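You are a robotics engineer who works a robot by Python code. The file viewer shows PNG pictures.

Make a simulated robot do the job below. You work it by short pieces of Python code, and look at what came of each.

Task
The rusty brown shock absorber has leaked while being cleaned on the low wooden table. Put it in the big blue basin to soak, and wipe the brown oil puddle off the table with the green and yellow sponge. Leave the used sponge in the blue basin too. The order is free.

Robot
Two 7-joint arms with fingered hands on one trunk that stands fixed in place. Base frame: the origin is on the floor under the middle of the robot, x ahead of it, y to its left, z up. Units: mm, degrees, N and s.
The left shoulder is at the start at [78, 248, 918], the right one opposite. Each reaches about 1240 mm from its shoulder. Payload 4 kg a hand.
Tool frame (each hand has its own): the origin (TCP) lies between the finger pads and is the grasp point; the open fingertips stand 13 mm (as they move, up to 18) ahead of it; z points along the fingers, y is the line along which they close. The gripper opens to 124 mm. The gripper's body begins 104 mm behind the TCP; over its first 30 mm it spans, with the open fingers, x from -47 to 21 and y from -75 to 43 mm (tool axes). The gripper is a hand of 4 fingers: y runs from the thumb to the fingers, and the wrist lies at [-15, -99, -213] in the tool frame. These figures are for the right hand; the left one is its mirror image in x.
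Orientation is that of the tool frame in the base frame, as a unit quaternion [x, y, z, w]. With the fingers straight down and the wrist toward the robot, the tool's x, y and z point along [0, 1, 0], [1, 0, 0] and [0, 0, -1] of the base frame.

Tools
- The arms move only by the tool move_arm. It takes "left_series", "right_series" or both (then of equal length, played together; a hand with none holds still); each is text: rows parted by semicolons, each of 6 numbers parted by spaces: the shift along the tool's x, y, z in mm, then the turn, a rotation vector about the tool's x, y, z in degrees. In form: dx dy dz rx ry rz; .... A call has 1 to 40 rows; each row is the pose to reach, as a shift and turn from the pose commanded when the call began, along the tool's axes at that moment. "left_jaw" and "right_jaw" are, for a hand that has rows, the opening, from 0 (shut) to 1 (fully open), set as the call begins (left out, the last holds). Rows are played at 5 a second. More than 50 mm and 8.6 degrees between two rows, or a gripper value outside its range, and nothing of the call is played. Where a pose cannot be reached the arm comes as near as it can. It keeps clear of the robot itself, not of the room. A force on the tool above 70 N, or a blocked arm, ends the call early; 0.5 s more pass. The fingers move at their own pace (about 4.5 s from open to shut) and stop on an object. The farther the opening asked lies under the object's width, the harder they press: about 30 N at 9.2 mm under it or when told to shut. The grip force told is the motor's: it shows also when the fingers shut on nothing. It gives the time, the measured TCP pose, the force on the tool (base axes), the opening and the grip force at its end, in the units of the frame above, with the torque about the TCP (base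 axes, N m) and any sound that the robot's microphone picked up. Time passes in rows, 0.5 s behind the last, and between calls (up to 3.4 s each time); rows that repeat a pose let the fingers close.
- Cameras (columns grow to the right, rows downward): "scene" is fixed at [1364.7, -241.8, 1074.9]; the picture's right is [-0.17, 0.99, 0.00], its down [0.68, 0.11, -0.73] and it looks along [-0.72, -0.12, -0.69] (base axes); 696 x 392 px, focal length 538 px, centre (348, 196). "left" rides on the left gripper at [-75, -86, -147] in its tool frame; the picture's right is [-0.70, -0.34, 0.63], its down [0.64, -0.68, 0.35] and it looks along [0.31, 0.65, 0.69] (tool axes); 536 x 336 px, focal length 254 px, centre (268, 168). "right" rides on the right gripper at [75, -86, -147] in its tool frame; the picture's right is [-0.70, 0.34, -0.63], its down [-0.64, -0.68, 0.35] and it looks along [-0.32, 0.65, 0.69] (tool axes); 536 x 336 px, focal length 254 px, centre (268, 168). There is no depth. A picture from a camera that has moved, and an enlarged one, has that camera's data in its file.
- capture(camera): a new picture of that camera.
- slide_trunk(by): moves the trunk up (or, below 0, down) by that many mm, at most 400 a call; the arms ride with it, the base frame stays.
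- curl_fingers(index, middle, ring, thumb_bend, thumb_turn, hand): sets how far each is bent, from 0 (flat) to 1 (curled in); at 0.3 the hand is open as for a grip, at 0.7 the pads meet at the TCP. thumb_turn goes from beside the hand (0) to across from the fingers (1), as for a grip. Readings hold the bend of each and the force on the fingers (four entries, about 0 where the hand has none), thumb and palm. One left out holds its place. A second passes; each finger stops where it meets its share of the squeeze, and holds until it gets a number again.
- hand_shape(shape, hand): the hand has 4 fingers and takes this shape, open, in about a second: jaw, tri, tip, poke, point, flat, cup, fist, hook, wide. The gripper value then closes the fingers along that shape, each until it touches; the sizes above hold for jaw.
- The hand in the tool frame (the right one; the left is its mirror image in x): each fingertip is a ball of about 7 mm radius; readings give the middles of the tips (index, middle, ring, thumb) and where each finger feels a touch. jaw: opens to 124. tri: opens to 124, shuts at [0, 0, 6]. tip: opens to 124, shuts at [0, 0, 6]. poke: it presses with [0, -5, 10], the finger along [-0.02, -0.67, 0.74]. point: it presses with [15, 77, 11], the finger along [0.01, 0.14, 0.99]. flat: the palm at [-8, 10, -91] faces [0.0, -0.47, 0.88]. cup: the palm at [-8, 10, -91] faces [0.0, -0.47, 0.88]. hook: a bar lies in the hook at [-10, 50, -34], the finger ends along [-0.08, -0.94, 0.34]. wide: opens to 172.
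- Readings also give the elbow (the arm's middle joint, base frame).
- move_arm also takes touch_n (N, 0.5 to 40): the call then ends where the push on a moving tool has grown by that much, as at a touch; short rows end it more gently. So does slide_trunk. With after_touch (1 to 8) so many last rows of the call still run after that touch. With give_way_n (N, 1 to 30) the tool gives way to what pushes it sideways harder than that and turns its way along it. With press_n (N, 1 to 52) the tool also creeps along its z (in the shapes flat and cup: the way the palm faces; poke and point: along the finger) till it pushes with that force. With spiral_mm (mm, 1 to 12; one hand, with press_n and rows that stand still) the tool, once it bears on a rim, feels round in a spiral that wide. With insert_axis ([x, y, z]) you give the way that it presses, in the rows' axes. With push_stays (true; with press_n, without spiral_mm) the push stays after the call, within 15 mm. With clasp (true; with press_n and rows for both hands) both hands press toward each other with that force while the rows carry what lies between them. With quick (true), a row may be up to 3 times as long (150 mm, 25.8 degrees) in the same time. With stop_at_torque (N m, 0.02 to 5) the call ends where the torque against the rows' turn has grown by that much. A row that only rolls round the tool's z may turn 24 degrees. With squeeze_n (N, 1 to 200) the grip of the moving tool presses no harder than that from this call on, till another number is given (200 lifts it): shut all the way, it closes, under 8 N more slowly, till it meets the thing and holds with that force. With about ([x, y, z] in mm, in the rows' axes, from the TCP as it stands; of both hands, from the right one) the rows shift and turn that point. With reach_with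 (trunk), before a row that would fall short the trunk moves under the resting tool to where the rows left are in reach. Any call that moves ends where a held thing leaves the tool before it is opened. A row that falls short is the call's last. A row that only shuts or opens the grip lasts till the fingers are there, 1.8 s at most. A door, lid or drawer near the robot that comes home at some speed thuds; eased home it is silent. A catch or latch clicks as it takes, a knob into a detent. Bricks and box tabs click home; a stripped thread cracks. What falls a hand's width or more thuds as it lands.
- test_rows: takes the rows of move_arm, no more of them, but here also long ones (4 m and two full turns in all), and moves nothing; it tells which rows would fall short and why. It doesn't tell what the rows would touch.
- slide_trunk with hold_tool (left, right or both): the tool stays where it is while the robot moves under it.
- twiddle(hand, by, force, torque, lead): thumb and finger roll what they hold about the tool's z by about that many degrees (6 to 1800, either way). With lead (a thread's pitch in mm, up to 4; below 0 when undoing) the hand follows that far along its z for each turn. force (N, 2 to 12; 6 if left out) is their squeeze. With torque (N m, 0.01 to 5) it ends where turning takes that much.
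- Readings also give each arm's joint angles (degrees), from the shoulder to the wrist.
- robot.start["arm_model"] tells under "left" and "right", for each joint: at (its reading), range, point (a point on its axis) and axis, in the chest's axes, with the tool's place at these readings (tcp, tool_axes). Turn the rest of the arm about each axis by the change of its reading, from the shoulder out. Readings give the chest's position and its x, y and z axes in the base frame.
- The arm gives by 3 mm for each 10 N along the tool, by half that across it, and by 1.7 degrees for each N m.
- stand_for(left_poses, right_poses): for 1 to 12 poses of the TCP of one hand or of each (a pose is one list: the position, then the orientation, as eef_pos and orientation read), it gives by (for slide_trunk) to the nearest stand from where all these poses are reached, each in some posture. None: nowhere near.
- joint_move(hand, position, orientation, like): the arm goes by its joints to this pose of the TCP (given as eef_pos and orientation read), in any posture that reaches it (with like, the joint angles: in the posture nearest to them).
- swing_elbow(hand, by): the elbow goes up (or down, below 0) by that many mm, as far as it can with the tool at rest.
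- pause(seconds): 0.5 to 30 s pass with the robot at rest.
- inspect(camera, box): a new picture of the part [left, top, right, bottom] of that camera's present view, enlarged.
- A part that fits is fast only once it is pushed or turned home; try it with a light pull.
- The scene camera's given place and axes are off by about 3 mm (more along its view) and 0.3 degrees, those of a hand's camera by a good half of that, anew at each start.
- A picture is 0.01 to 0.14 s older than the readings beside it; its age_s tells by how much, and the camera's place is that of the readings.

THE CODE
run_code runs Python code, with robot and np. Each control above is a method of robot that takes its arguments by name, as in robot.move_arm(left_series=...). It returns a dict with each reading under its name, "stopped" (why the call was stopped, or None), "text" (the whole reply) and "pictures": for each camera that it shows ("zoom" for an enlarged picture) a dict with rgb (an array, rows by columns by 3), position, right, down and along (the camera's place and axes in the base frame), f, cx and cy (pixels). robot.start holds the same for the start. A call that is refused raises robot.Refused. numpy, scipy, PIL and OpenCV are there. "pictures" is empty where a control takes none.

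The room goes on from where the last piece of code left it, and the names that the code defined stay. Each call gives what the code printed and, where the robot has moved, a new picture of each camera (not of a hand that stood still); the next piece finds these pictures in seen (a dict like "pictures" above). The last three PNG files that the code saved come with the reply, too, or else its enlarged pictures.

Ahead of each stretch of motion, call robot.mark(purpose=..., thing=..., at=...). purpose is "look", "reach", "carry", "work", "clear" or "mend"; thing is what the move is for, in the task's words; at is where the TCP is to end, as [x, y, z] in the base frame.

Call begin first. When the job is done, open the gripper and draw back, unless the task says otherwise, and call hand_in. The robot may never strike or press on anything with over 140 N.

Request:
begin()

```text
The code runs in /workdir/runs/start0.
time: 0.0
left_eef_pos: [875.7, -15.4, 650.6]
left_orientation: [0.706, 0.708, 0.0, -0.001]
left_ft_force: [0.2, 0.6, 0.2]
left_moment: [-0.02, 0.01, -0.01]
left_grip_width: 123.9
left_finger_force: 0.0
left_shape: jaw
left_bend: [0.3, 0.3, 0.3, 0.3, 0.98]
left_finger forces: [0.0, 0.0, 0.0, 0.0, 0.0, 0.0]
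left_fingertips: [[-7.8, 68.7, 5.1], [8.1, 68.6, 4.6], [25.7, 69.8, -0.2], [0.2, -68.8, 0.7]]
left_joint angles: [66.0, 2.2, -30.9, 93.6, 6.8, -100.3, 31.6]
left_elbow: [479.4, 249.5, 582.2]
right_eef_pos: [433.0, -461.5, 526.6]
right_orientation: [0.707, 0.707, -0.001, -0.001]
right_ft_force: [0.5, 0.1, 0.0]
right_moment: [0.03, 0.02, -0.04]
right_grip_width: 124.1
right_finger_force: 0.0
right_shape: jaw
right_bend: [0.3, 0.3, 0.3, 0.3, 0.98]
right_finger forces: [0.0, 0.0, 0.1, 0.0, 0.0, 0.0]
right_fingertips: [[8.8, 69.4, 5.1], [-9.9, 68.8, 4.6], [-25.5, 69.8, -0.3], [-0.2, -69.7, 1.4]]
right_joint angles: [-24.0, 54.0, 29.7, 144.0, 40.7, -67.2, 31.6]
right_elbow: [-104.0, -680.4, 686.5]
trunk travel left (down, up): [-99.0, 379.0]
chest position: [45.0, -3.2, 929.1]
chest axes: [[0.9409, 0.001, -0.3386], [0.0002, 1.0, 0.0035], [0.3386, -0.0033, 0.9409]]
at 0 s; pictures: scene, right, left
```

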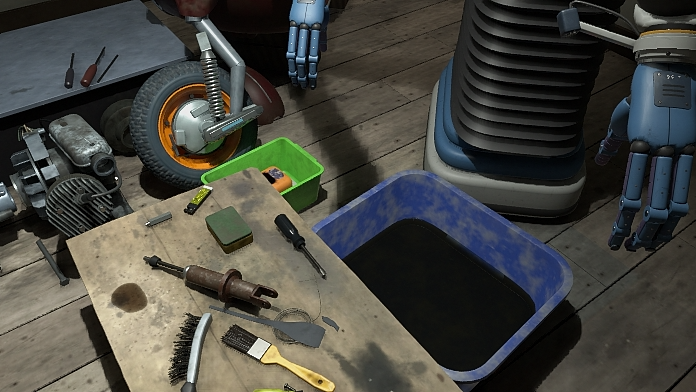

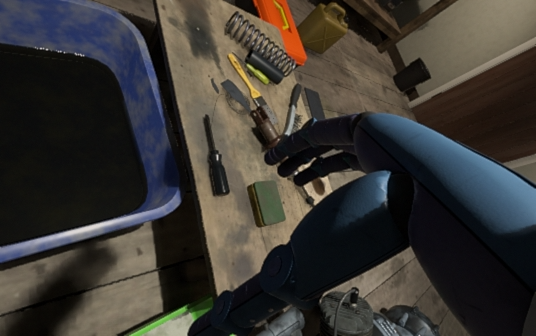

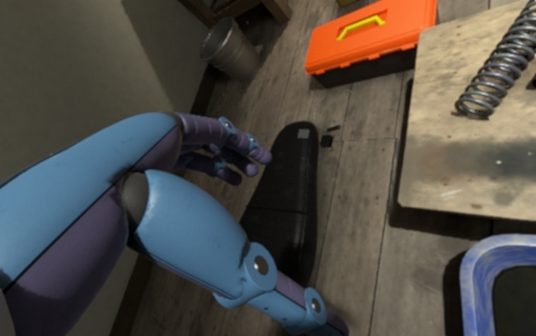

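```python
from PIL import Image
import json
print(robot.start.keys())
print(robot.start['arm_model'])
P0=robot.start['pictures']
for k,v in P0.items():
    print(k,{a:b for a,b in v.items() if a!='rgb'})
def save(p,name,scale=1):
    im=Image.fromarray(np.asarray(p['rgb']).astype(np.uint8))
    if scale!=1: im=im.resize((int(im.width*scale),int(im.height*scale)),Image.LANCZOS)
    im.save(name)
z1=robot.inspect(camera='scene',box=[60,160,400,392])['pictures']['zoom']
z2=robot.inspect(camera='scene',box=[130,235,300,335])['pictures']['zoom']
z3=robot.inspect(camera='right',box=[180,60,360,240])['pictures']['zoom']
for i,z in enumerate([z1,z2,z3]):
    print({a:b for a,b in z.items() if a!='rgb'},z['rgb'].shape)
    save(z,f'z{i+1}.png')
```

```text
dict_keys(['stopped', 'text', 'time', 'left_eef_pos', 'left_orientation', 'left_ft_force', 'left_moment', 'left_grip_width', 'left_finger_force', 'left_shape', 'left_bend', 'left_finger forces', 'left_fingertips', 'left_joint angles', 'left_elbow', 'right_eef_pos', 'right_orientation', 'right_ft_force', 'right_moment', 'right_grip_width', 'right_finger_force', 'right_shape', 'right_bend', 'right_finger forces', 'right_fingertips', 'right_joint angles', 'right_elbow', 'trunk travel left (down, up)', 'chest position', 'chest axes', 'pictures', 'arm_model'])
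{'left': {'at': [65.99, 2.21, -30.9, 93.63, 6.83, -100.34, 31.64], 'range': [[-66.0, 170.0], [-23.0, 147.0], [-147.0, 147.0], [2.0, 144.0], [-164.0, 164.0], [-115.0, 115.0], [-172.0, 172.0]], 'point': [[35.6, 165.9, 0.3], [35.7, 251.2, 0.0], [178.3, 256.9, -62.8], [524.5, 251.4, -180.9], [605.5, 172.8, -70.4], [705.0, 5.6, 191.6], [751.1, 5.3, 161.7]], 'axis': [[-0.0012, -1.0, 0.0032], [0.4029, 0.0025, 0.9152], [-0.9146, -0.0362, 0.4027], [-0.1776, -0.8588, -0.4806], [-0.3046, 0.5123, -0.8029], [-0.2876, -0.8531, -0.4352], [-0.8386, 0.0048, 0.5447]], 'slides': [False, False, False, False, False, False, False], 'tcp': [870.9, -10.7, 25.2], 'tool_axes': [[0.0022, 1.0, -0.0055], [0.9397, -0.0002, 0.3419], [0.3419, -0.0059, -0.9397]]}, 'right': {'at': [-23.97, 53.97, 29.66, 144.04, 40.69, -67.21, 31.61], 'range': [[-66.0, 170.0], [-23.0, 147.0], [-147.0, 147.0], [2.0, 144.0], [-164.0, 164.0], [-115.0, 115.0], [-172.0, 172.0]], 'point': [[35.2, -159.6, 1.4], [35.1, -244.9, 1.7], [-2.0, -371.3, -82.0], [-53.5, -676.8, -276.4], [85.5, -628.5, -219.1], [331.5, -470.5, -74.1], [377.6, -470.7, -104.1]], 'axis': [[-0.0012, -1.0, 0.0032], [-0.9156, 0.0024, 0.4022], [-0.2375, -0.8101, -0.536], [-0.171, -0.5083, 0.844], [0.7538, 0.4842, 0.4443], [0.284, -0.8497, 0.4442], [0.8383, -0.0048, -0.5452]], 'slides': [False, False, False, False, False, False, False], 'tcp': [497.5, -456.7, -240.8], 'tool_axes': [[0.0021, 1.0, -0.0056], [0.9399, 0.0, 0.3414], [0.3414, -0.0059, -0.9399]]}}
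scene {'position': array([1364.7, -241.8, 1074.9]), 'right': array([-0.167,  0.986,  0.   ]), 'down': array([ 0.6766,  0.1146, -0.7274]), 'along': array([-0.7172, -0.1215, -0.6862]), 'f': 538.5, 'cx': 348.0, 'cy': 196.0, 'age_s': 0.048}
right {'position': array([ 347.5, -386.1,  672.5]), 'right': array([ 0.3373, -0.6967,  0.6332]), 'down': array([-0.6815, -0.6447, -0.3463]), 'along': array([ 0.6494, -0.3147, -0.6923]), 'f': 254.1, 'cx': 268.0, 'cy': 168.0, 'age_s': 0.034}
left {'position': array([790.2, -91.1, 798.7]), 'right': array([-0.3392, -0.6949, -0.6342]), 'down': array([-0.6818,  0.646 , -0.3433]), 'along': array([ 0.6481,  0.3159, -0.6929]), 'f': 254.1, 'cx': 268.0, 'cy': 168.0, 'age_s': 0.042}
{'position': array([1364.7, -241.8, 1074.9]), 'right': array([-0.167,  0.986,  0.   ]), 'down': array([ 0.6766,  0.1146, -0.7274]), 'along': array([-0.7172, -0.1215, -0.6862]), 'f': 909.9, 'cx': 547.4, 'cy': 60.8, 'age_s': 0.048} (392, 696, 3)
{'position': array([1364.7, -241.8, 1074.9]), 'right': array([-0.167,  0.986,  0.   ]), 'down': array([ 0.6766,  0.1146, -0.7274]), 'along': array([-0.7172, -0.1215, -0.6862]), 'f': 2110.9, 'cx': 869.4, 'cy': -152.9, 'age_s': 0.048} (392, 696, 3)
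{'position': array([ 347.5, -386.1,  672.5]), 'right': array([ 0.3373, -0.6967,  0.6332]), 'down': array([-0.6815, -0.6447, -0.3463]), 'along': array([ 0.6494, -0.3147, -0.6923]), 'f': 474.4, 'cx': 264.3, 'cy': 201.6, 'age_s': 0.034} (336, 536, 3)
at 0 s; pictures: z1.png, z2.png, z3.png
```

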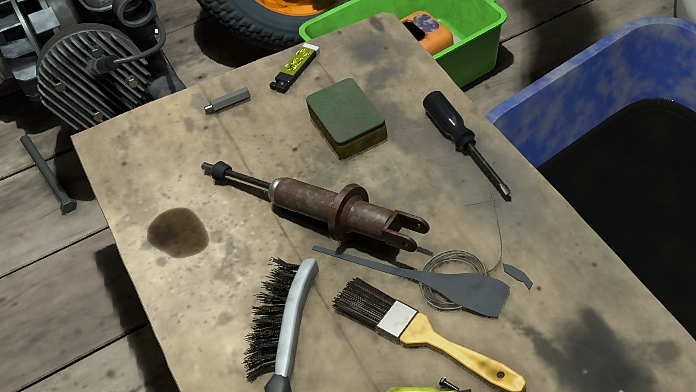

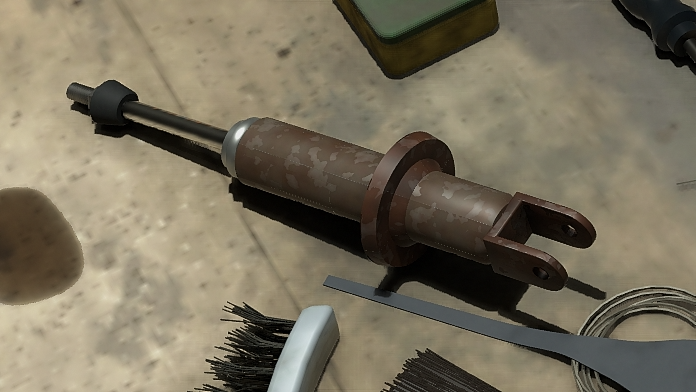

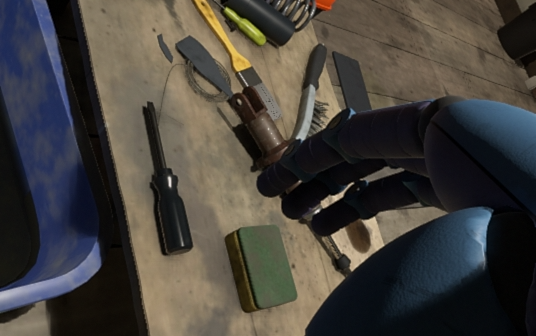

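```python
def zoom(cam,box,name=None,scale=1):
    z=robot.inspect(camera=cam,box=box)['pictures']['zoom']
    if name: save(z,name,scale)
    return z
def ray(p,u,v):
    d=np.array(p['along'])+np.array(p['right'])*(u-p['cx'])/p['f']+np.array(p['down'])*(v-p['cy'])/p['f']
    return np.array(p['position'],float),d/np.linalg.norm(d)
def onz(p,u,v,z):
    o,d=ray(p,u,v); return o+d*(z-o[2])/d[2]
def tri(*obs):
    A=np.zeros((3,3));b=np.zeros(3);R=[]
    for p,u,v in obs:
        o,d=ray(p,u,v);M=np.eye(3)-np.outer(d,d);A+=M;b+=M@o;R.append((o,M))
    X=np.linalg.solve(A,b)
    return X.round(1),[round(float(np.linalg.norm(M@(X-o))),1) for o,M in R]
def proj(p,X):
    d=np.array(X,float)-np.array(p['position'])
    w=d@np.array(p['along'])
    return np.array([p['cx']+p['f']*(d@np.array(p['right']))/w,p['cy']+p['f']*(d@np.array(p['down']))/w])
zs=zoom('scene',[175,195,291,260],'a.png',1.5)
zr=zoom('right',[215,170,315,233],'b.png',2)
zr2=zoom('right',[190,55,340,149],'c.png',2)
```

```text
at 0 s; pictures: a.png, b.png, c.png
```

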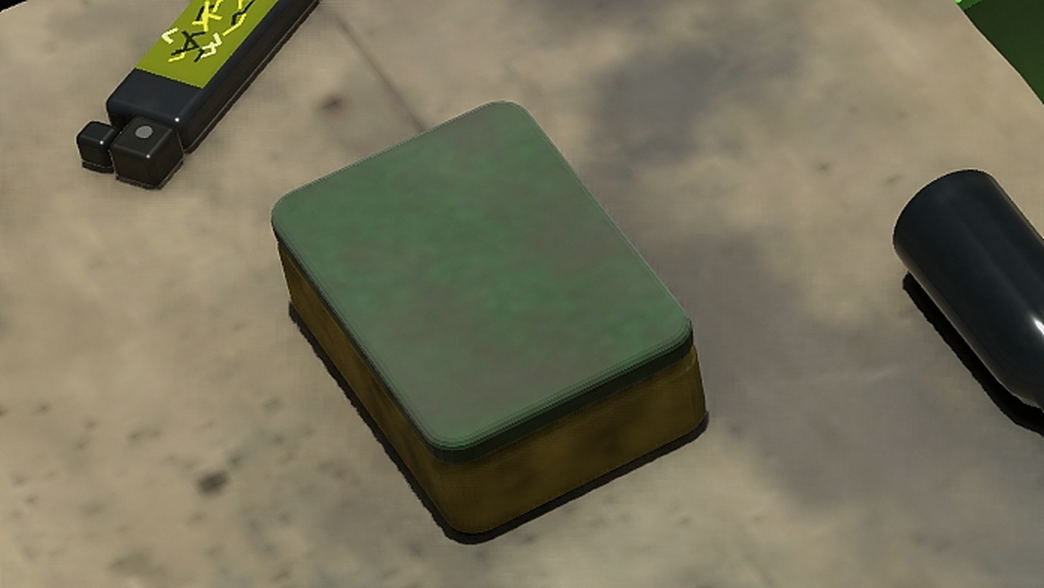

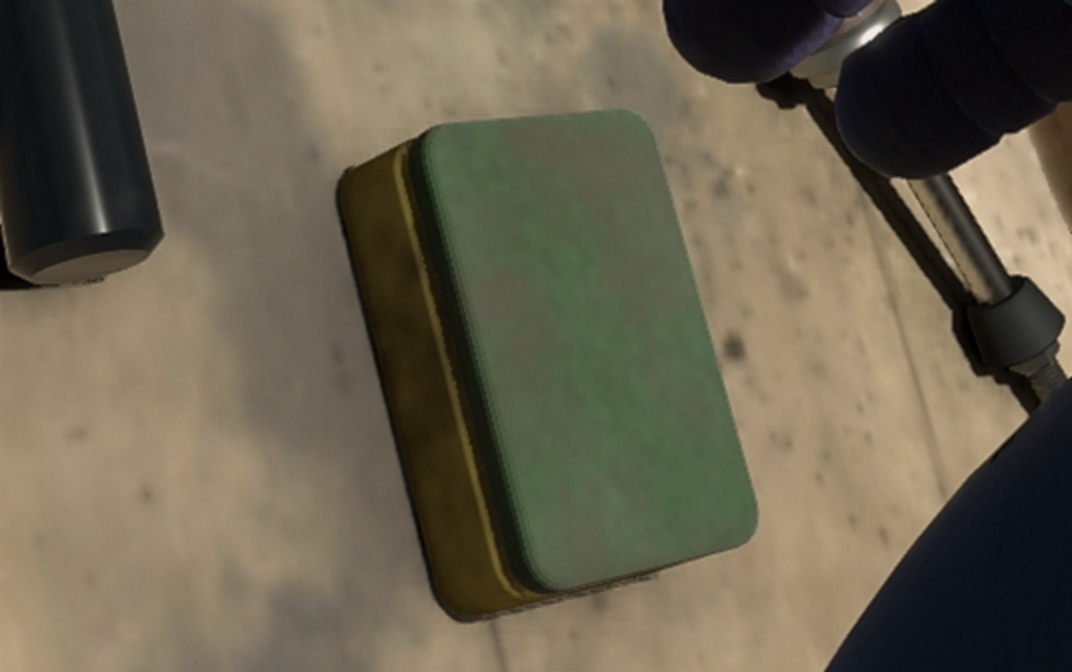

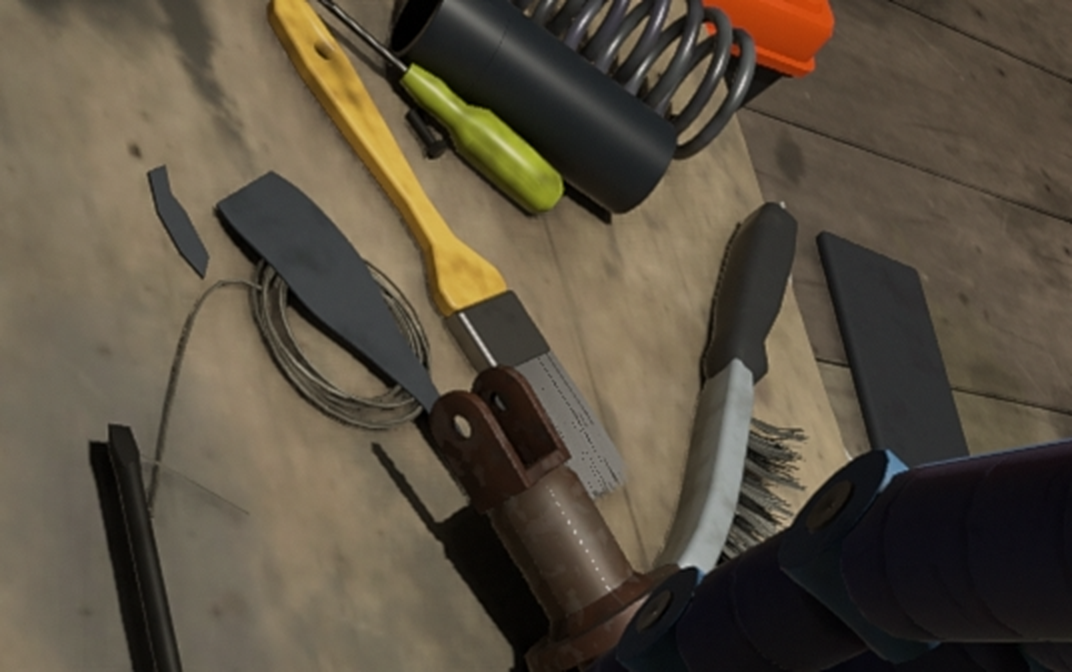

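```python
print('spot',tri((zs,211/1.5,482/1.5),(zr,734/2,347/2)))
for n,a,b in [('maxy',(697,330),(423,127)),('maxx',(445,455),(648,106)),('miny',(265,203),(765,537)),('minx',(510,92),(540,597))]:
    print(n,tri((zs,a[0]/1.5,a[1]/1.5),(zr,b[0]/2,b[1]/2)))
print('shard',tri((z1,504,265),(zr2,204/2,277/2)),tri((z1,531,287),(zr2,157/2,169/2)))
print('brush hole',tri((z1,500,374),(zr2,323/2,49/2)))
print('fork hole',tri((z2,568,230),(zr2,461/2,425/2)))
print('bump',tri((z2,112,103),(zr,1016/2,325/2)))
za=zoom('scene',[60,230,234,328],'a.png',1.5)
zb=zoom('scene',[290,160,600,392],'b.png',1.5)
zc=zoom('right',[0,0,268,290],'c.png',2)
```

```text
spot (array([ 701.6, -661. ,  243.9]), [2.3, 2.3])
maxy (array([ 664.8, -554.7,  275.1]), [1.7, 1.7])
maxx (array([ 709.7, -598.6,  274.7]), [1.5, 1.5])
miny (array([ 643.5, -664.3,  275.1]), [2.0, 2.0])
minx (array([ 598.6, -620.6,  275. ]), [1.9, 1.9])
shard (array([ 818.6, -381.1,  242.7]), [0.6, 0.6]) (array([ 840.6, -347.3,  242.8]), [0.9, 0.9])
brush hole (array([ 945.7, -357.8,  250. ]), [1.6, 1.6])
fork hole (array([ 811.9, -473.4,  281.9]), [2.4, 2.4])
bump (array([ 756.9, -727.5,  255. ]), [2.4, 2.4])
at 0 s; pictures: a.png, b.png, c.png
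```

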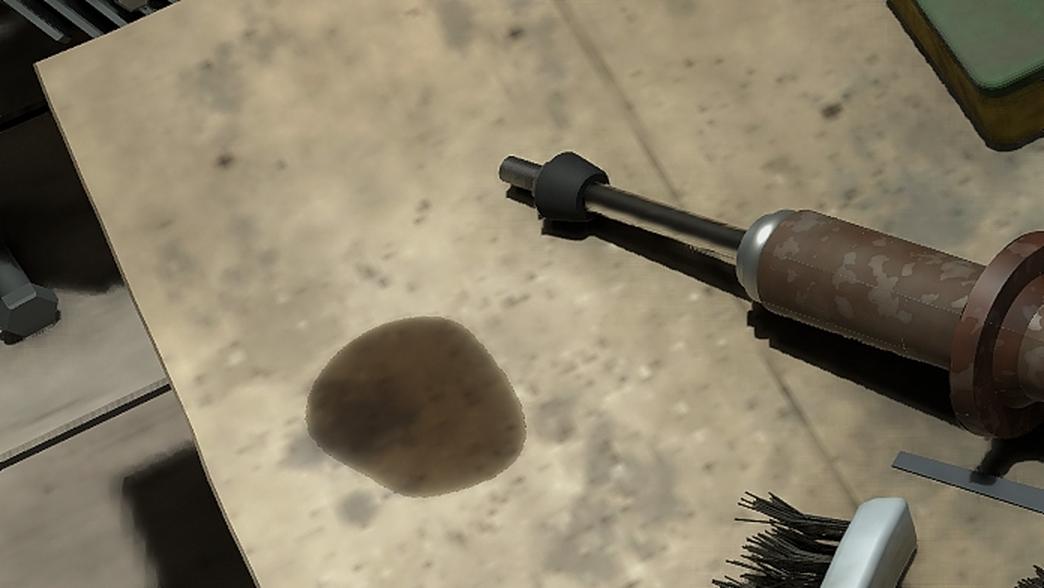

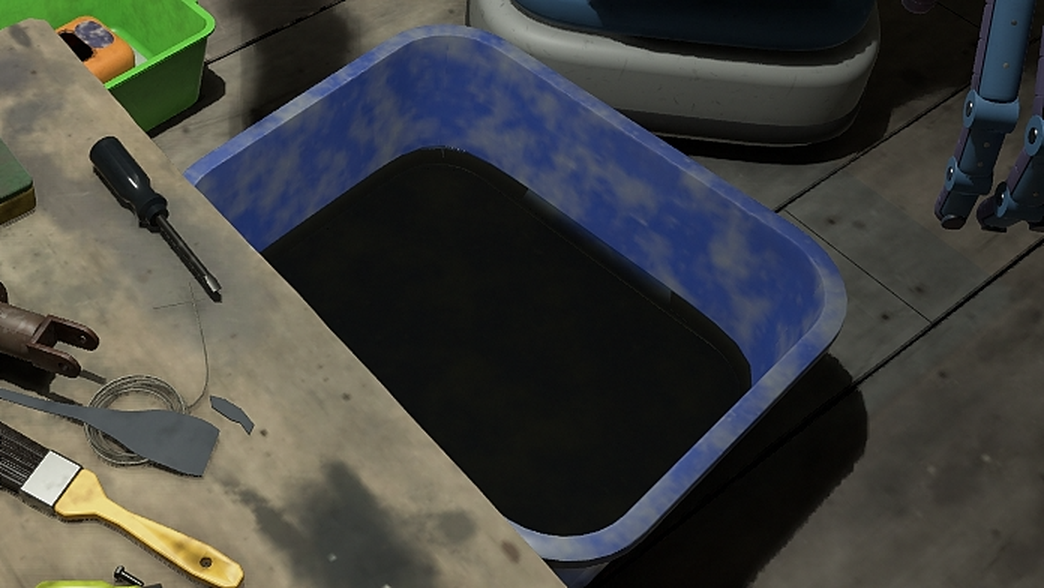

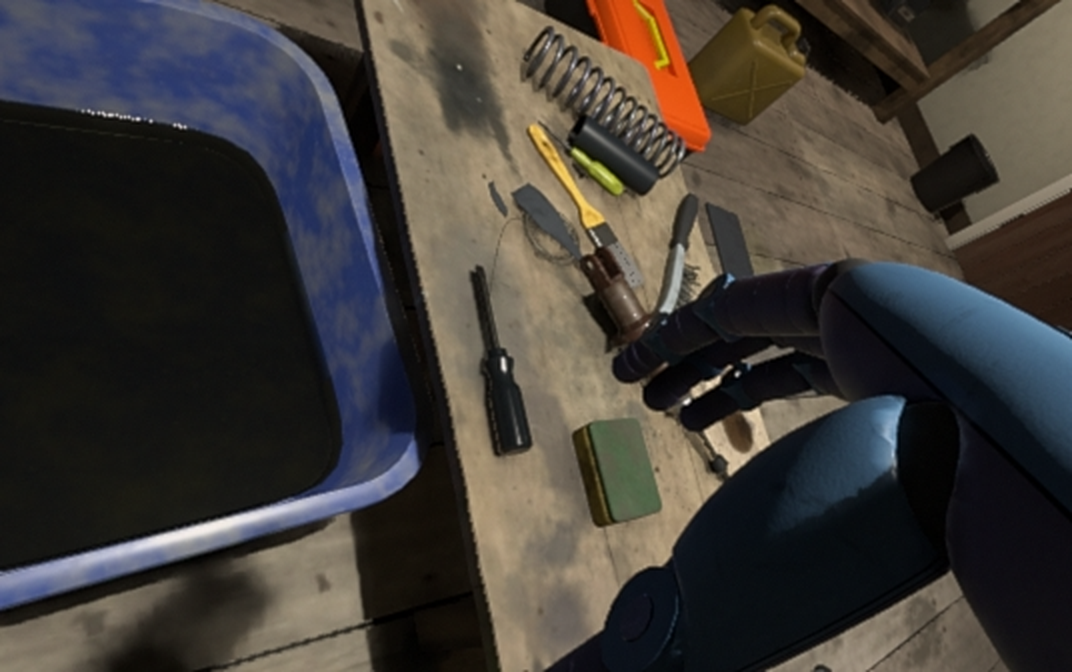

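```python
import cv2
from PIL import ImageDraw
def ortho(p,z,xr,yr,res=1.0,grid=50):
    xs=np.arange(xr[1],xr[0],-res); ys=np.arange(yr[1],yr[0],-res)
    X,Y=np.meshgrid(xs,ys,indexing='ij')
    D=np.stack([X,Y,np.full_like(X,z)],-1)-np.array(p['position'])
    w=D@np.array(p['along'])
    u=p['cx']+p['f']*(D@np.array(p['right']))/w-0.5; v=p['cy']+p['f']*(D@np.array(p['down']))/w-0.5
    u[w<=0]=-10
    im=cv2.remap(np.asarray(p['rgb']).astype(np.uint8),u.astype(np.float32),v.astype(np.float32),cv2.INTER_CUBIC)
    im=Image.fromarray(im);d=ImageDraw.Draw(im,'RGBA')
    if grid:
        for x in range(int(np.ceil(xr[0]/grid))*grid,int(xr[1]),grid):
            r=(xr[1]-x)/res;d.line([(0,r),(im.width,r)],fill=(255,255,255,60));d.text((2,r),str(x),fill=(255,255,0,255))
        for y in range(int(np.ceil(yr[0]/grid))*grid,int(yr[1]),grid):
            c=(yr[1]-y)/res;d.line([(c,0),(c,im.height)],fill=(255,255,255,60));d.text((c,2),str(y),fill=(255,255,0,255))
    return im
ortho(z1,243,(500,1050),(-950,-300),0.6).save('a.png')
ims=[ortho(P0[c],200,(150,950),(-550,250),1.4,100) for c in ['scene','right','left']]
W=Image.new('RGB',(ims[0].width*3,ims[0].height))
for i,m in enumerate(ims):W.paste(m,(i*m.width,0))
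W.save('b.png')
```

```text
at 0 s; pictures: a.png, b.png
```

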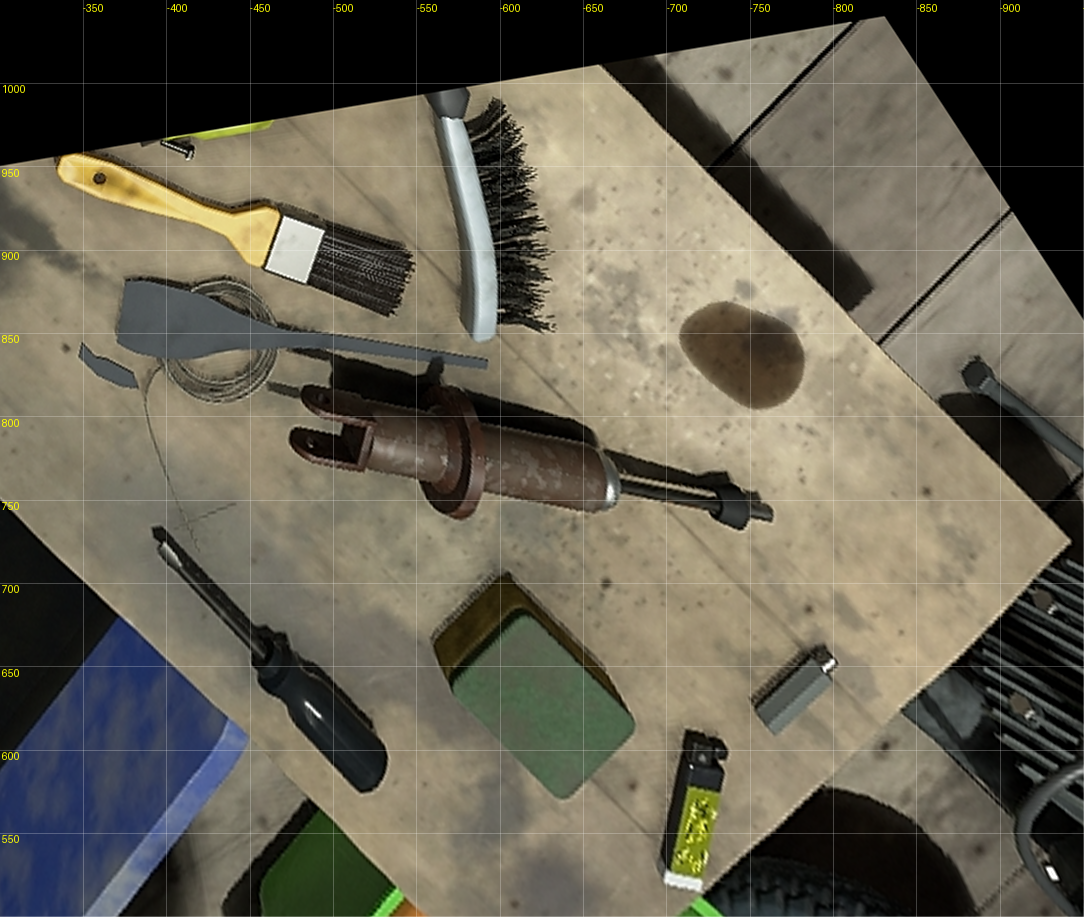

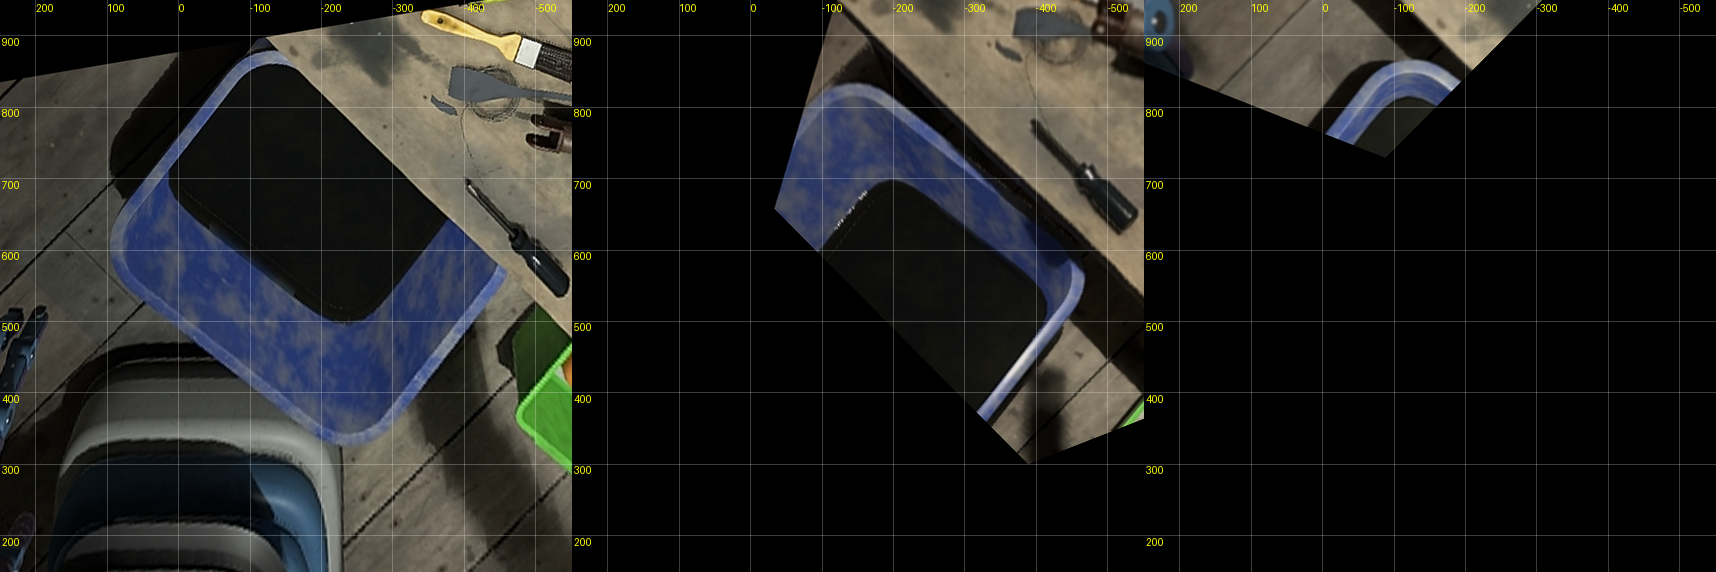

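```python
for zz,n in [(172,'a.png'),(45,'b.png')]:
    ims=[ortho(P0[c],zz,(250,950),(-550,150),1.2,100) for c in ['scene','right','left']]
    W=Image.new('RGB',(ims[0].width*3,ims[0].height))
    for i,m in enumerate(ims):W.paste(m,(i*m.width,0))
    W.save(n)
zd=zoom('scene',[520,0,696,270],'c.png',1.5)
```

```text
at 0 s; pictures: a.png, b.png, c.png
```

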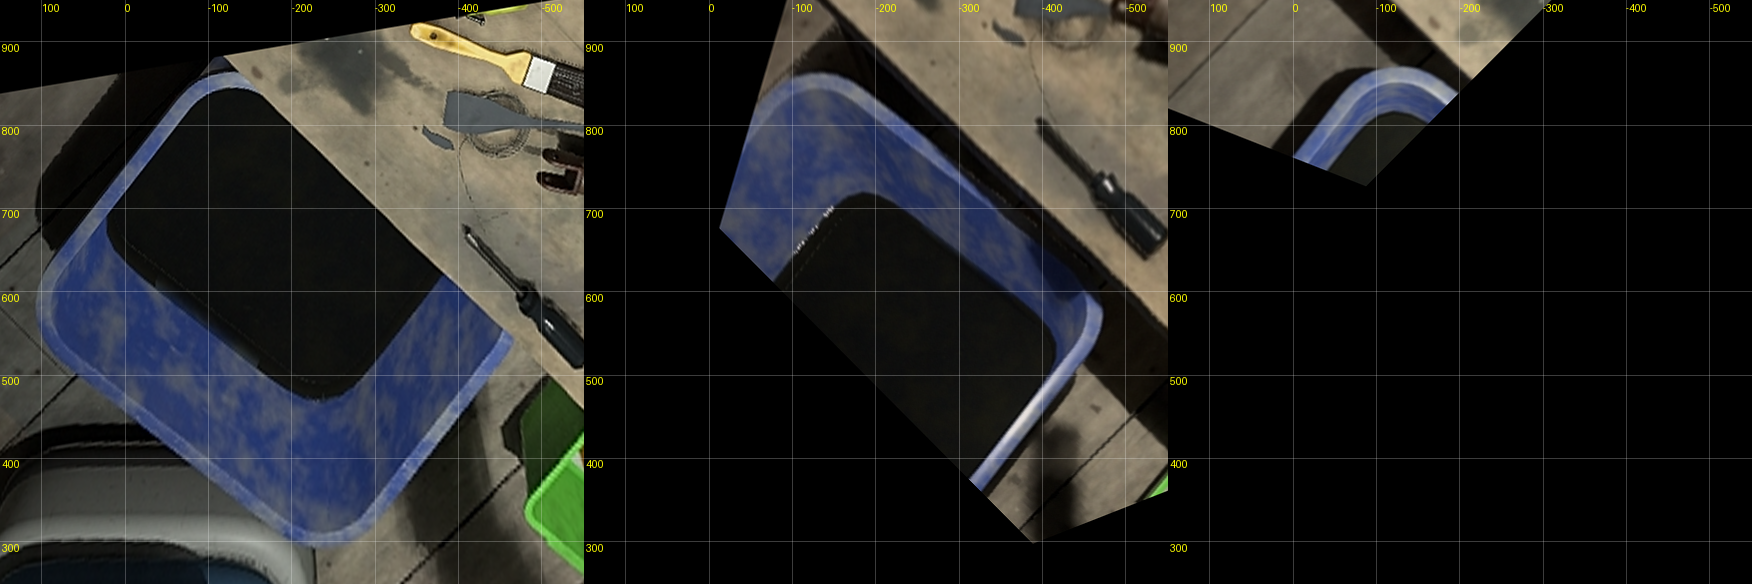

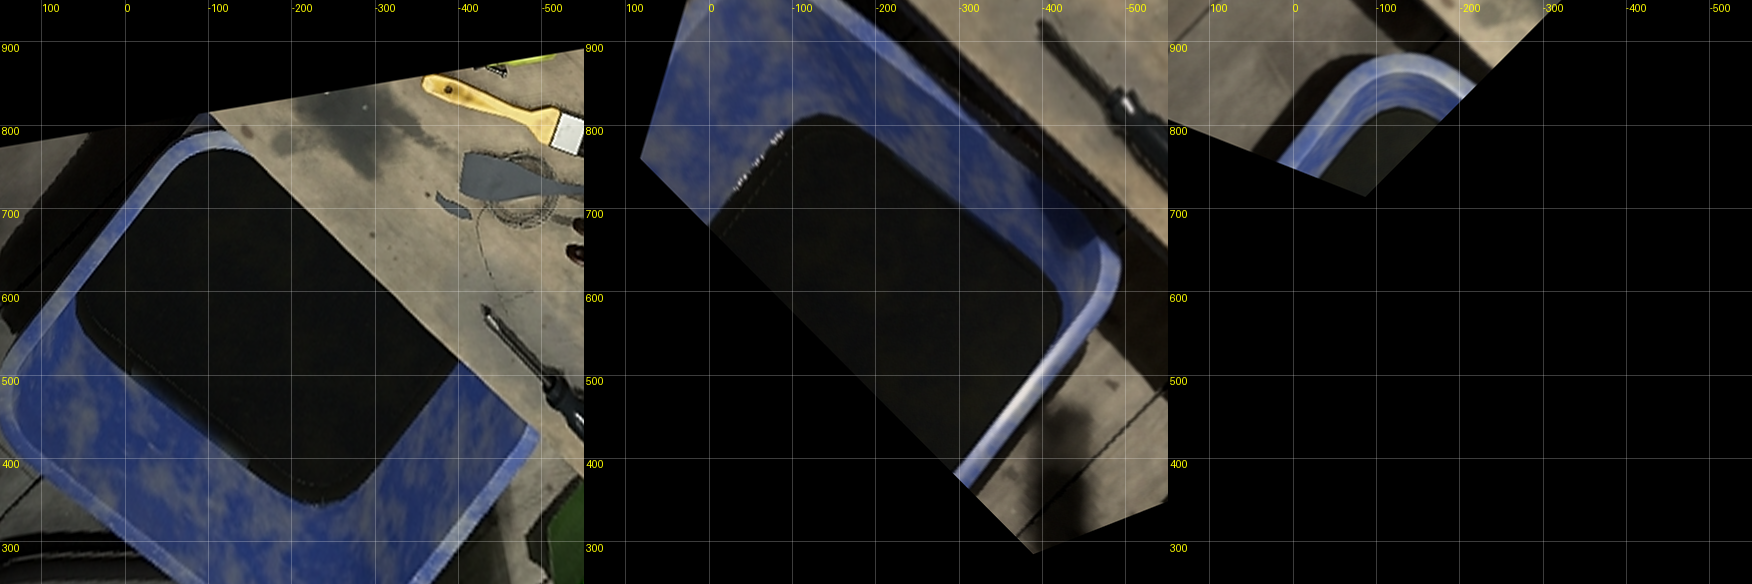

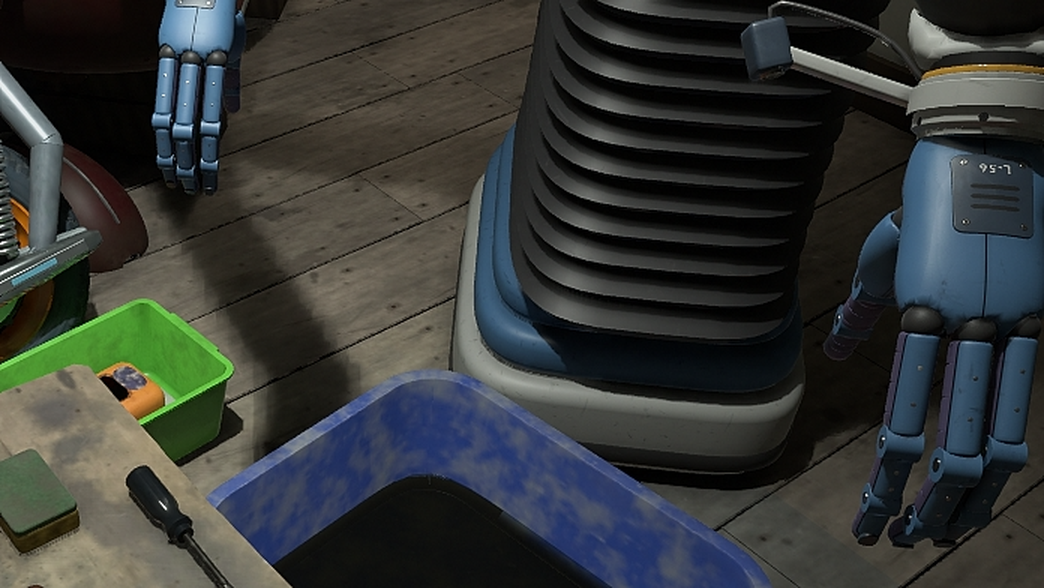

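```python
def depth(p,X): return (np.array(X)-p['position'])@p['along']
F=onz(z2,408,199,275); print('flange',F,138*depth(z2,F)/z2['f'])
B=onz(z2,114,103,255); print('bump',B,46*depth(z2,B)/z2['f'])
ax=(F-B)/np.linalg.norm(F-B); print(ax,np.degrees(np.arctan2(ax[1],ax[0])),np.degrees(np.arcsin(ax[2])))
def circ(C,ax,r,n=60):
    a=np.cross(ax,[0,0,1]);a/=np.linalg.norm(a);b=np.cross(ax,a)
    return [C+r*(np.cos(t)*a+np.sin(t)*b) for t in np.linspace(0,2*np.pi,n)]
def overlay(p,curves,name,s=1.5,col=(0,255,255)):
    im=Image.fromarray(np.asarray(p['rgb']).astype(np.uint8)); im=im.resize((int(im.width*s),int(im.height*s)),Image.LANCZOS)
    d=ImageDraw.Draw(im)
    for c in curves: d.line([tuple(proj(p,X)*s) for X in c],fill=col,width=1)
    im.save(name)
def shockcurves(F,ax):
    return [[F-ax*190,F+ax*105]]+[circ(F+ax*t,ax,r) for t,r in [(-4,32.5),(4,32.5),(-88,18),(-50,18),(50,17.5),(-165,11.5)]]
overlay(z2,shockcurves(F,ax),'a.png')
zr3=zoom('right',[215,95,365,215])
overlay(zr3,shockcurves(F,ax),'b.png',2)
```

```text
flange [ 802.11473271 -556.73777116  275.        ] 64.76321060216051
bump [ 755.4614845 -729.3200279  255.       ] 23.07289148154259
[0.2593402  0.9593655  0.11117777] 74.87308599210728 6.383213151495314
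at 0 s; pictures: a.png, b.png
```

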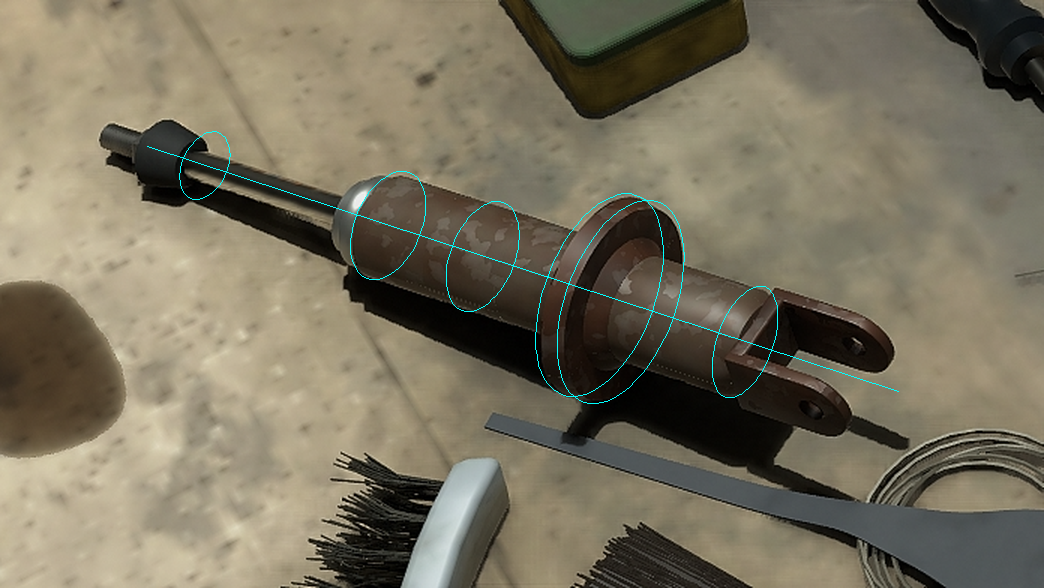

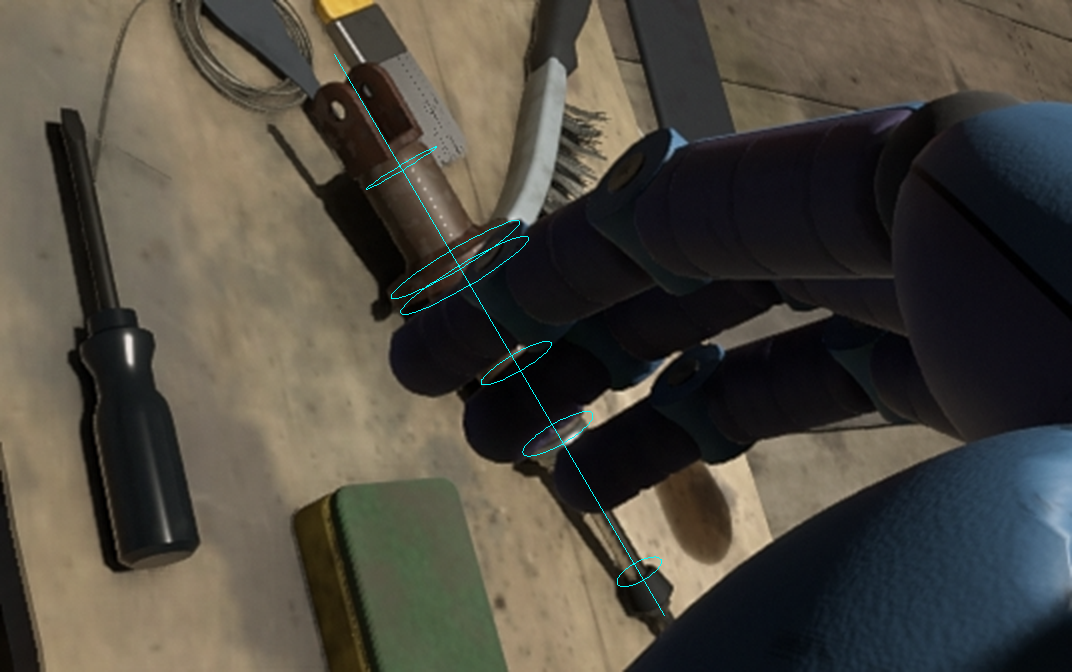

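```python
from scipy.spatial.transform import Rotation as Rot, Slerp
from scipy.interpolate import BSpline
R0=Rot.from_matrix(np.array([[0,1,0],[1,0,0],[0,0,-1]]).T)
def ori(yaw,tilt=0,pitch=0):
    # yaw about base z; tilt raises tool +x
    return Rot.from_euler('z',yaw,degrees=True)*Rot.from_euler('x',tilt,degrees=True)*Rot.from_euler('y',pitch,degrees=True)*R0
last=robot.start
cmd=[np.array(last['right_eef_pos'],float),Rot.from_quat(last['right_orientation'])]
def rows(poses,base=None):
    p0,r0=base or cmd
    out=[]
    for p,r in poses:
        d=r0.inv().apply(np.array(p,float)-p0); w=(r0.inv()*r).as_rotvec(degrees=True)
        out.append(' '.join(f'{x:.2f}' for x in [*d,*w]))
    return '; '.join(out)
def path(ctrl,r1=None,vmax=38,wmax=6.5,rspan=(0,1),base=None,nmin=3):
    p0,r0=base or cmd
    r1=r1 if r1 is not None else r0
    C=np.array([p0]+[np.array(c,float) for c in ctrl]);k=min(2,len(C)-1)
    kn=np.r_[[0]*k,np.linspace(0,1,len(C)-k+1),[1]*k]
    D=BSpline(kn,C,k)(np.linspace(0,1,600));S=np.r_[0,np.cumsum(np.linalg.norm(np.diff(D,axis=0),axis=1))];S/=max(S[-1],1e-9)
    sl=Slerp([0,1],Rot.concatenate([r0,r1]))
    for n in range(nmin,41):
        t=(np.arange(n)+.5)/n; v=np.minimum(1,np.minimum(t,1-t)/0.28); s=np.cumsum(v)/v.sum()
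        P=np.stack([np.interp(s,S,D[:,i]) for i in range(3)],1)
        q=np.clip((s-rspan[0])/(rspan[1]-rspan[0]),0,1); q=0.5*q+0.5*q*q*(3-2*q); Rs=sl(np.clip(q,0,1))
        dp=np.linalg.norm(np.diff(np.vstack([p0,P]),axis=0),axis=1).max()
        dw=np.diff(np.r_[0,q]).max()*np.degrees((r0.inv()*r1).magnitude())
        if dp<=vmax and dw<=wmax: break
    return [(P[i],Rs[i]) for i in range(n)]
def show(r):
    print('t',r['time'],'stopped',r['stopped'])
    for k in r:
        if k.startswith('right_') or 'sound' in k or 'trunk' in k: print(' ',k,r[k])
def go(poses,**kw):
    global last
    r=robot.move_arm(right_series=rows(poses),**kw); last=r
    if r['stopped'] or 'press_n' in kw: cmd[:]=[np.array(r['right_eef_pos'],float),Rot.from_quat(r['right_orientation'])]
    else: cmd[:]=[np.array(poses[-1][0],float),poses[-1][1]]
    print('\n'.join(l for l in r['text'].splitlines() if not l.startswith('left_') and not l.startswith('chest axes')))
    print('aim',np.round(poses[-1][0],1),'rot err',(poses[-1][1].inv()*Rot.from_quat(r['right_orientation'])).as_rotvec(degrees=True).round(1))
    return r
Rg=ori(-15.1,6.4); print(Rg.as_matrix().T.round(3))
G=F+np.array([0,1,0])-30*ax+Rg.apply([0,0,2]); print(G)
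pre=G-Rg.apply([0,0,85])
def PO(p,r): return [*map(float,p),*map(float,r.as_quat())]
print(robot.stand_for(right_poses=[PO(G,Rg),PO([560,-130,35],ori(-38,6.4)),PO([657,-606,268],ori(-45)),PO([860,-770,268],ori(-45)),PO([570,-290,40],ori(-38))])['text'])
p1=path([pre+[-60,15,130],pre],Rg,rspan=(0,0.85))
print(len(p1),robot.test_rows(right_series=rows(p1))['text'])
print(robot.test_rows(right_series=rows([(pre,Rg),(G,Rg),(pre,Rg),([560,-130,340],ori(-38,6.4)),([560,-130,35],ori(-38,6.4)),([560,-130,340],ori(-38,6.4)),([657,-606,340],ori(-45)),([657,-606,268],ori(-45)),([860,-770,268],ori(-45)),([570,-290,340],ori(-38)),([570,-290,40],ori(-38))]))['text'])
```

```text
[[ 0.259  0.959  0.111]
 [ 0.965 -0.261 -0.   ]
 [ 0.029  0.108 -0.994]]
[ 794.39260305 -584.30349579  269.67713113]
by: 0.0
16 every row is in reach
right fingertips at the last pose, as now bent (base frame): [[861.0, -602.0, 353.0], [856.0, -618.0, 351.0], [853.0, -635.0, 354.0], [725.0, -574.0, 356.0]]
every row is in reach
right fingertips at the last pose, as now bent (base frame): [[630.0, -325.0, 38.0], [620.0, -338.0, 37.0], [610.0, -352.0, 42.0], [516.0, -246.0, 41.0]]
at 0 s; pictures: scene
```

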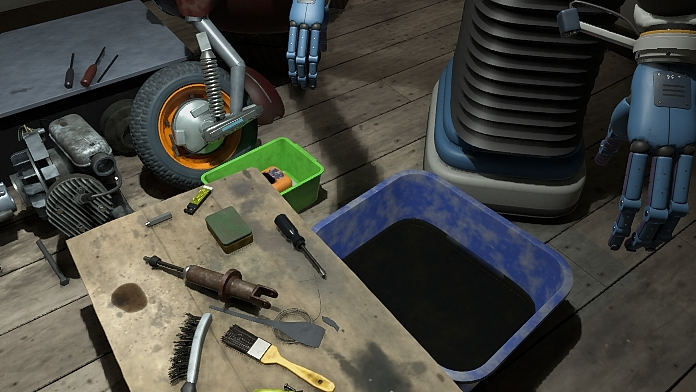

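```python
S=P0['scene']
print('wheel hub',[onz(S,195,128,z).round() for z in (180,200,220)])
print('fork top',[onz(S,200,20,z).round() for z in (400,450,500)])
print('fender',[onz(S,280,105,z).round() for z in (0,50,100)])
zoom('scene',[100,0,400,170],'a.png',1.5);
im=np.asarray(Image.open('a.png')).astype(float); Image.fromarray((255*(im/255)**0.55).astype(np.uint8)).save('a.png')
```

```text
wheel hub [array([ 228., -868.,  180.]), array([ 253., -854.,  200.]), array([ 278., -840.,  220.])]
fork top [array([  22., -889.,  400.]), array([ 121., -841.,  450.]), array([ 221., -793.,  500.])]
fender [array([-182., -748.,    0.]), array([-110., -725.,   50.]), array([ -38., -701.,  100.])]
at 0 s; pictures: a.png
```

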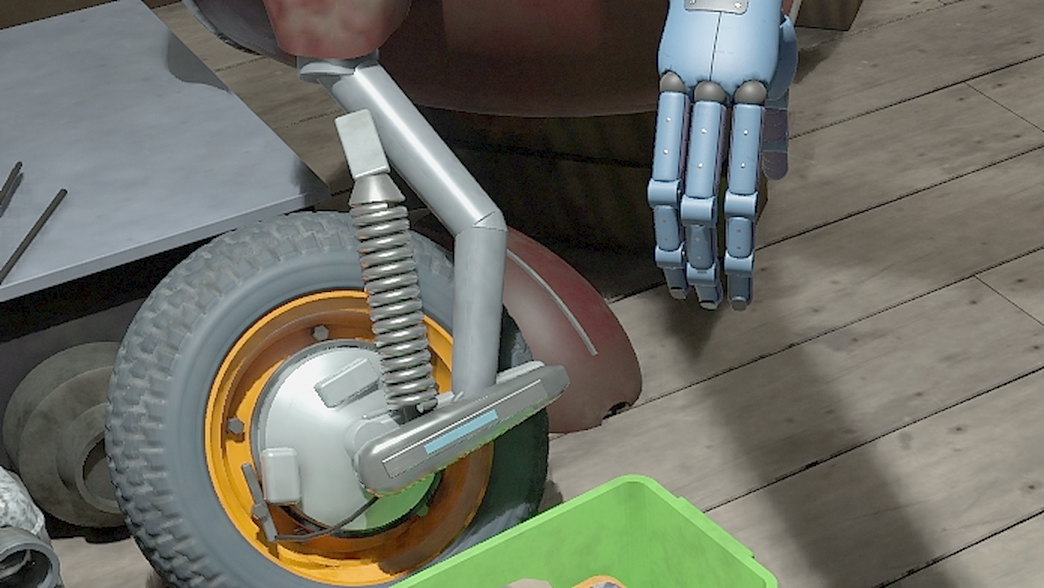

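```python
M=robot.start['arm_model']['right']
def fk(q,st=None):
    st=st or last
    pts=np.array(M['point'],float);axs=np.array(M['axis'],float);tcp=np.array(M['tcp'],float);T=np.array(M['tool_axes'],float)
    for i in range(7):
        r=Rot.from_rotvec(axs[i]/np.linalg.norm(axs[i])*np.radians(q[i]-M['at'][i]));o=pts[i].copy()
        if i<6: pts[i+1:]=r.apply(pts[i+1:]-o)+o;axs[i+1:]=r.apply(axs[i+1:])
        tcp=r.apply(tcp-o)+o;T=r.apply(T)
    C=np.array(st['chest axes']);c=np.array(st['chest position'])
    return pts@C+c,axs@C,tcp@C+c,Rot.from_matrix((T@C).T)
def sim(poses,q=None,pr=True):
    q=np.array(last['right_joint angles'] if q is None else q,float)
    for p,r in poses:
        for _ in range(20):
            pts,axs,t,R=fk(q)
            e=np.r_[(np.array(p)-t)/1000,(r*R.inv()).as_rotvec()]
            J=np.vstack([np.cross(axs,(t-pts)/1000).T,axs.T])
            q+=np.degrees(J.T@np.linalg.solve(J@J.T+1e-4*np.eye(6),e))*0.6
        if pr: print(np.round(p),'elbow',pts[3].round(),'wrist',pts[5].round(),q.round())
    return q
print(fk(M['at'])[0].round())
q=sim(p1+[(G,Rg)])
```

```text
[[  79. -163.  918.]
 [  79. -248.  918.]
 [  15. -374.  851.]
 [ -99. -679.  685.]
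 [  51. -631.  692.]
 [ 332. -473.  745.]
 [ 365. -473.  702.]]
[ 437. -463.  526.] elbow [ -95. -681.  685.] wrist [ 338. -478.  740.] [-23.  54.  29. 143.  41. -67.  31.]
[ 448. -468.  524.] elbow [ -83. -686.  686.] wrist [ 350. -483.  738.] [-22.  55.  28. 141.  41. -66.  32.]
[ 468. -475.  521.] elbow [ -65. -693.  687.] wrist [ 369. -490.  735.] [-19.  57.  26. 139.  42. -66.  33.]
[ 495. -486.  516.] elbow [ -40. -701.  690.] wrist [ 395. -500.  730.] [-15.  59.  23. 136.  42. -65.  34.]
[ 529. -499.  509.] elbow [ -10. -710.  692.] wrist [ 429. -513.  722.] [-10.  61.  18. 131.  43. -64.  36.]
[ 563. -512.  501.] elbow [  20. -714.  692.] wrist [ 462. -526.  713.] [ -4.  63.  12. 127.  43. -63.  37.]
[ 597. -525.  491.] elbow [  47. -714.  686.] wrist [ 495. -539.  703.] [  3.  63.   7. 122.  43. -62.  38.]
[ 631. -538.  480.] elbow [  73. -708.  672.] wrist [ 528. -551.  691.] [ 10.  62.   1. 117.  43. -61.  37.]
[ 664. -550.  466.] elbow [  98. -697.  655.] wrist [ 560. -563.  677.] [ 16.  60.  -3. 112.  43. -61.  36.]
[ 695. -561.  450.] elbow [ 123. -685.  636.] wrist [ 591. -574.  661.] [ 21.  58.  -6. 106.  42. -61.  35.]
[ 726. -572.  431.] elbow [ 147. -670.  620.] wrist [ 620. -584.  641.] [ 26.  55.  -9. 101.  41. -60.  33.]
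[ 754. -582.  407.] elbow [ 171. -655.  605.] wrist [ 648. -593.  618.] [ 30.  52. -11.  95.  41. -59.  31.]
[ 773. -588.  386.] elbow [ 187. -643.  595.] wrist [ 667. -600.  596.] [ 32.  50. -13.  90.  40. -57.  29.]
[ 784. -591.  369.] elbow [ 198. -634.  588.] wrist [ 678. -603.  579.] [ 34.  49. -14.  87.  40. -55.  27.]
[ 790. -593.  358.] elbow [ 204. -629.  584.] wrist [ 684. -605.  568.] [ 34.  48. -15.  85.  40. -55.  26.]
[ 792. -593.  354.] elbow [ 206. -627.  583.] wrist [ 686. -605.  564.] [ 35.  48. -15.  85.  40. -54.  26.]
[ 794. -584.  270.] elbow [ 213. -596.  554.] wrist [ 689. -596.  480.] [ 35.  43. -17.  77.  37. -47.  24.]
at 0 s; pictures: none, as the robot has not moved
```

```python
robot.mark(purpose='reach',thing='rusty brown shock absorber',at=[float(x) for x in G.round()])
r=go(p1,right_jaw=0.54)
```

```text
time: 4.2
right_eef_pos: [791.0, -590.9, 357.9]
right_orientation: [0.792, 0.608, 0.043, -0.034]
right_ft_force: [0.1, 0.2, 0.6]
right_moment: [-0.02, 0.01, 0.0]
right_grip_width: 64.9
right_finger_force: 0.1
right_shape: jaw
right_bend: [0.49, 0.49, 0.48, 0.5, 1.0]
right_finger forces: [0.0, 0.0, 0.0, 0.0, 0.1, 0.1]
right_fingertips: [[7.4, 39.9, 5.6], [-8.5, 40.0, 4.2], [-25.2, 40.9, 0.2], [0.2, -40.2, 6.0]]
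right_joint angles: [34.2, 48.2, -14.2, 86.5, 39.4, -55.2, 26.9]
right_elbow: [203.9, -630.0, 584.5]
right joints allow a turn about the tool's z of: [110.0, -180.0]
trunk travel left (down, up): [-99.0, 379.0]
chest position: [45.5, -2.6, 928.9]
aim [ 791.9 -593.5  354.1] rot err [ 0.1 -0.1 -0.1]
at 4 s; pictures: scene, right
```

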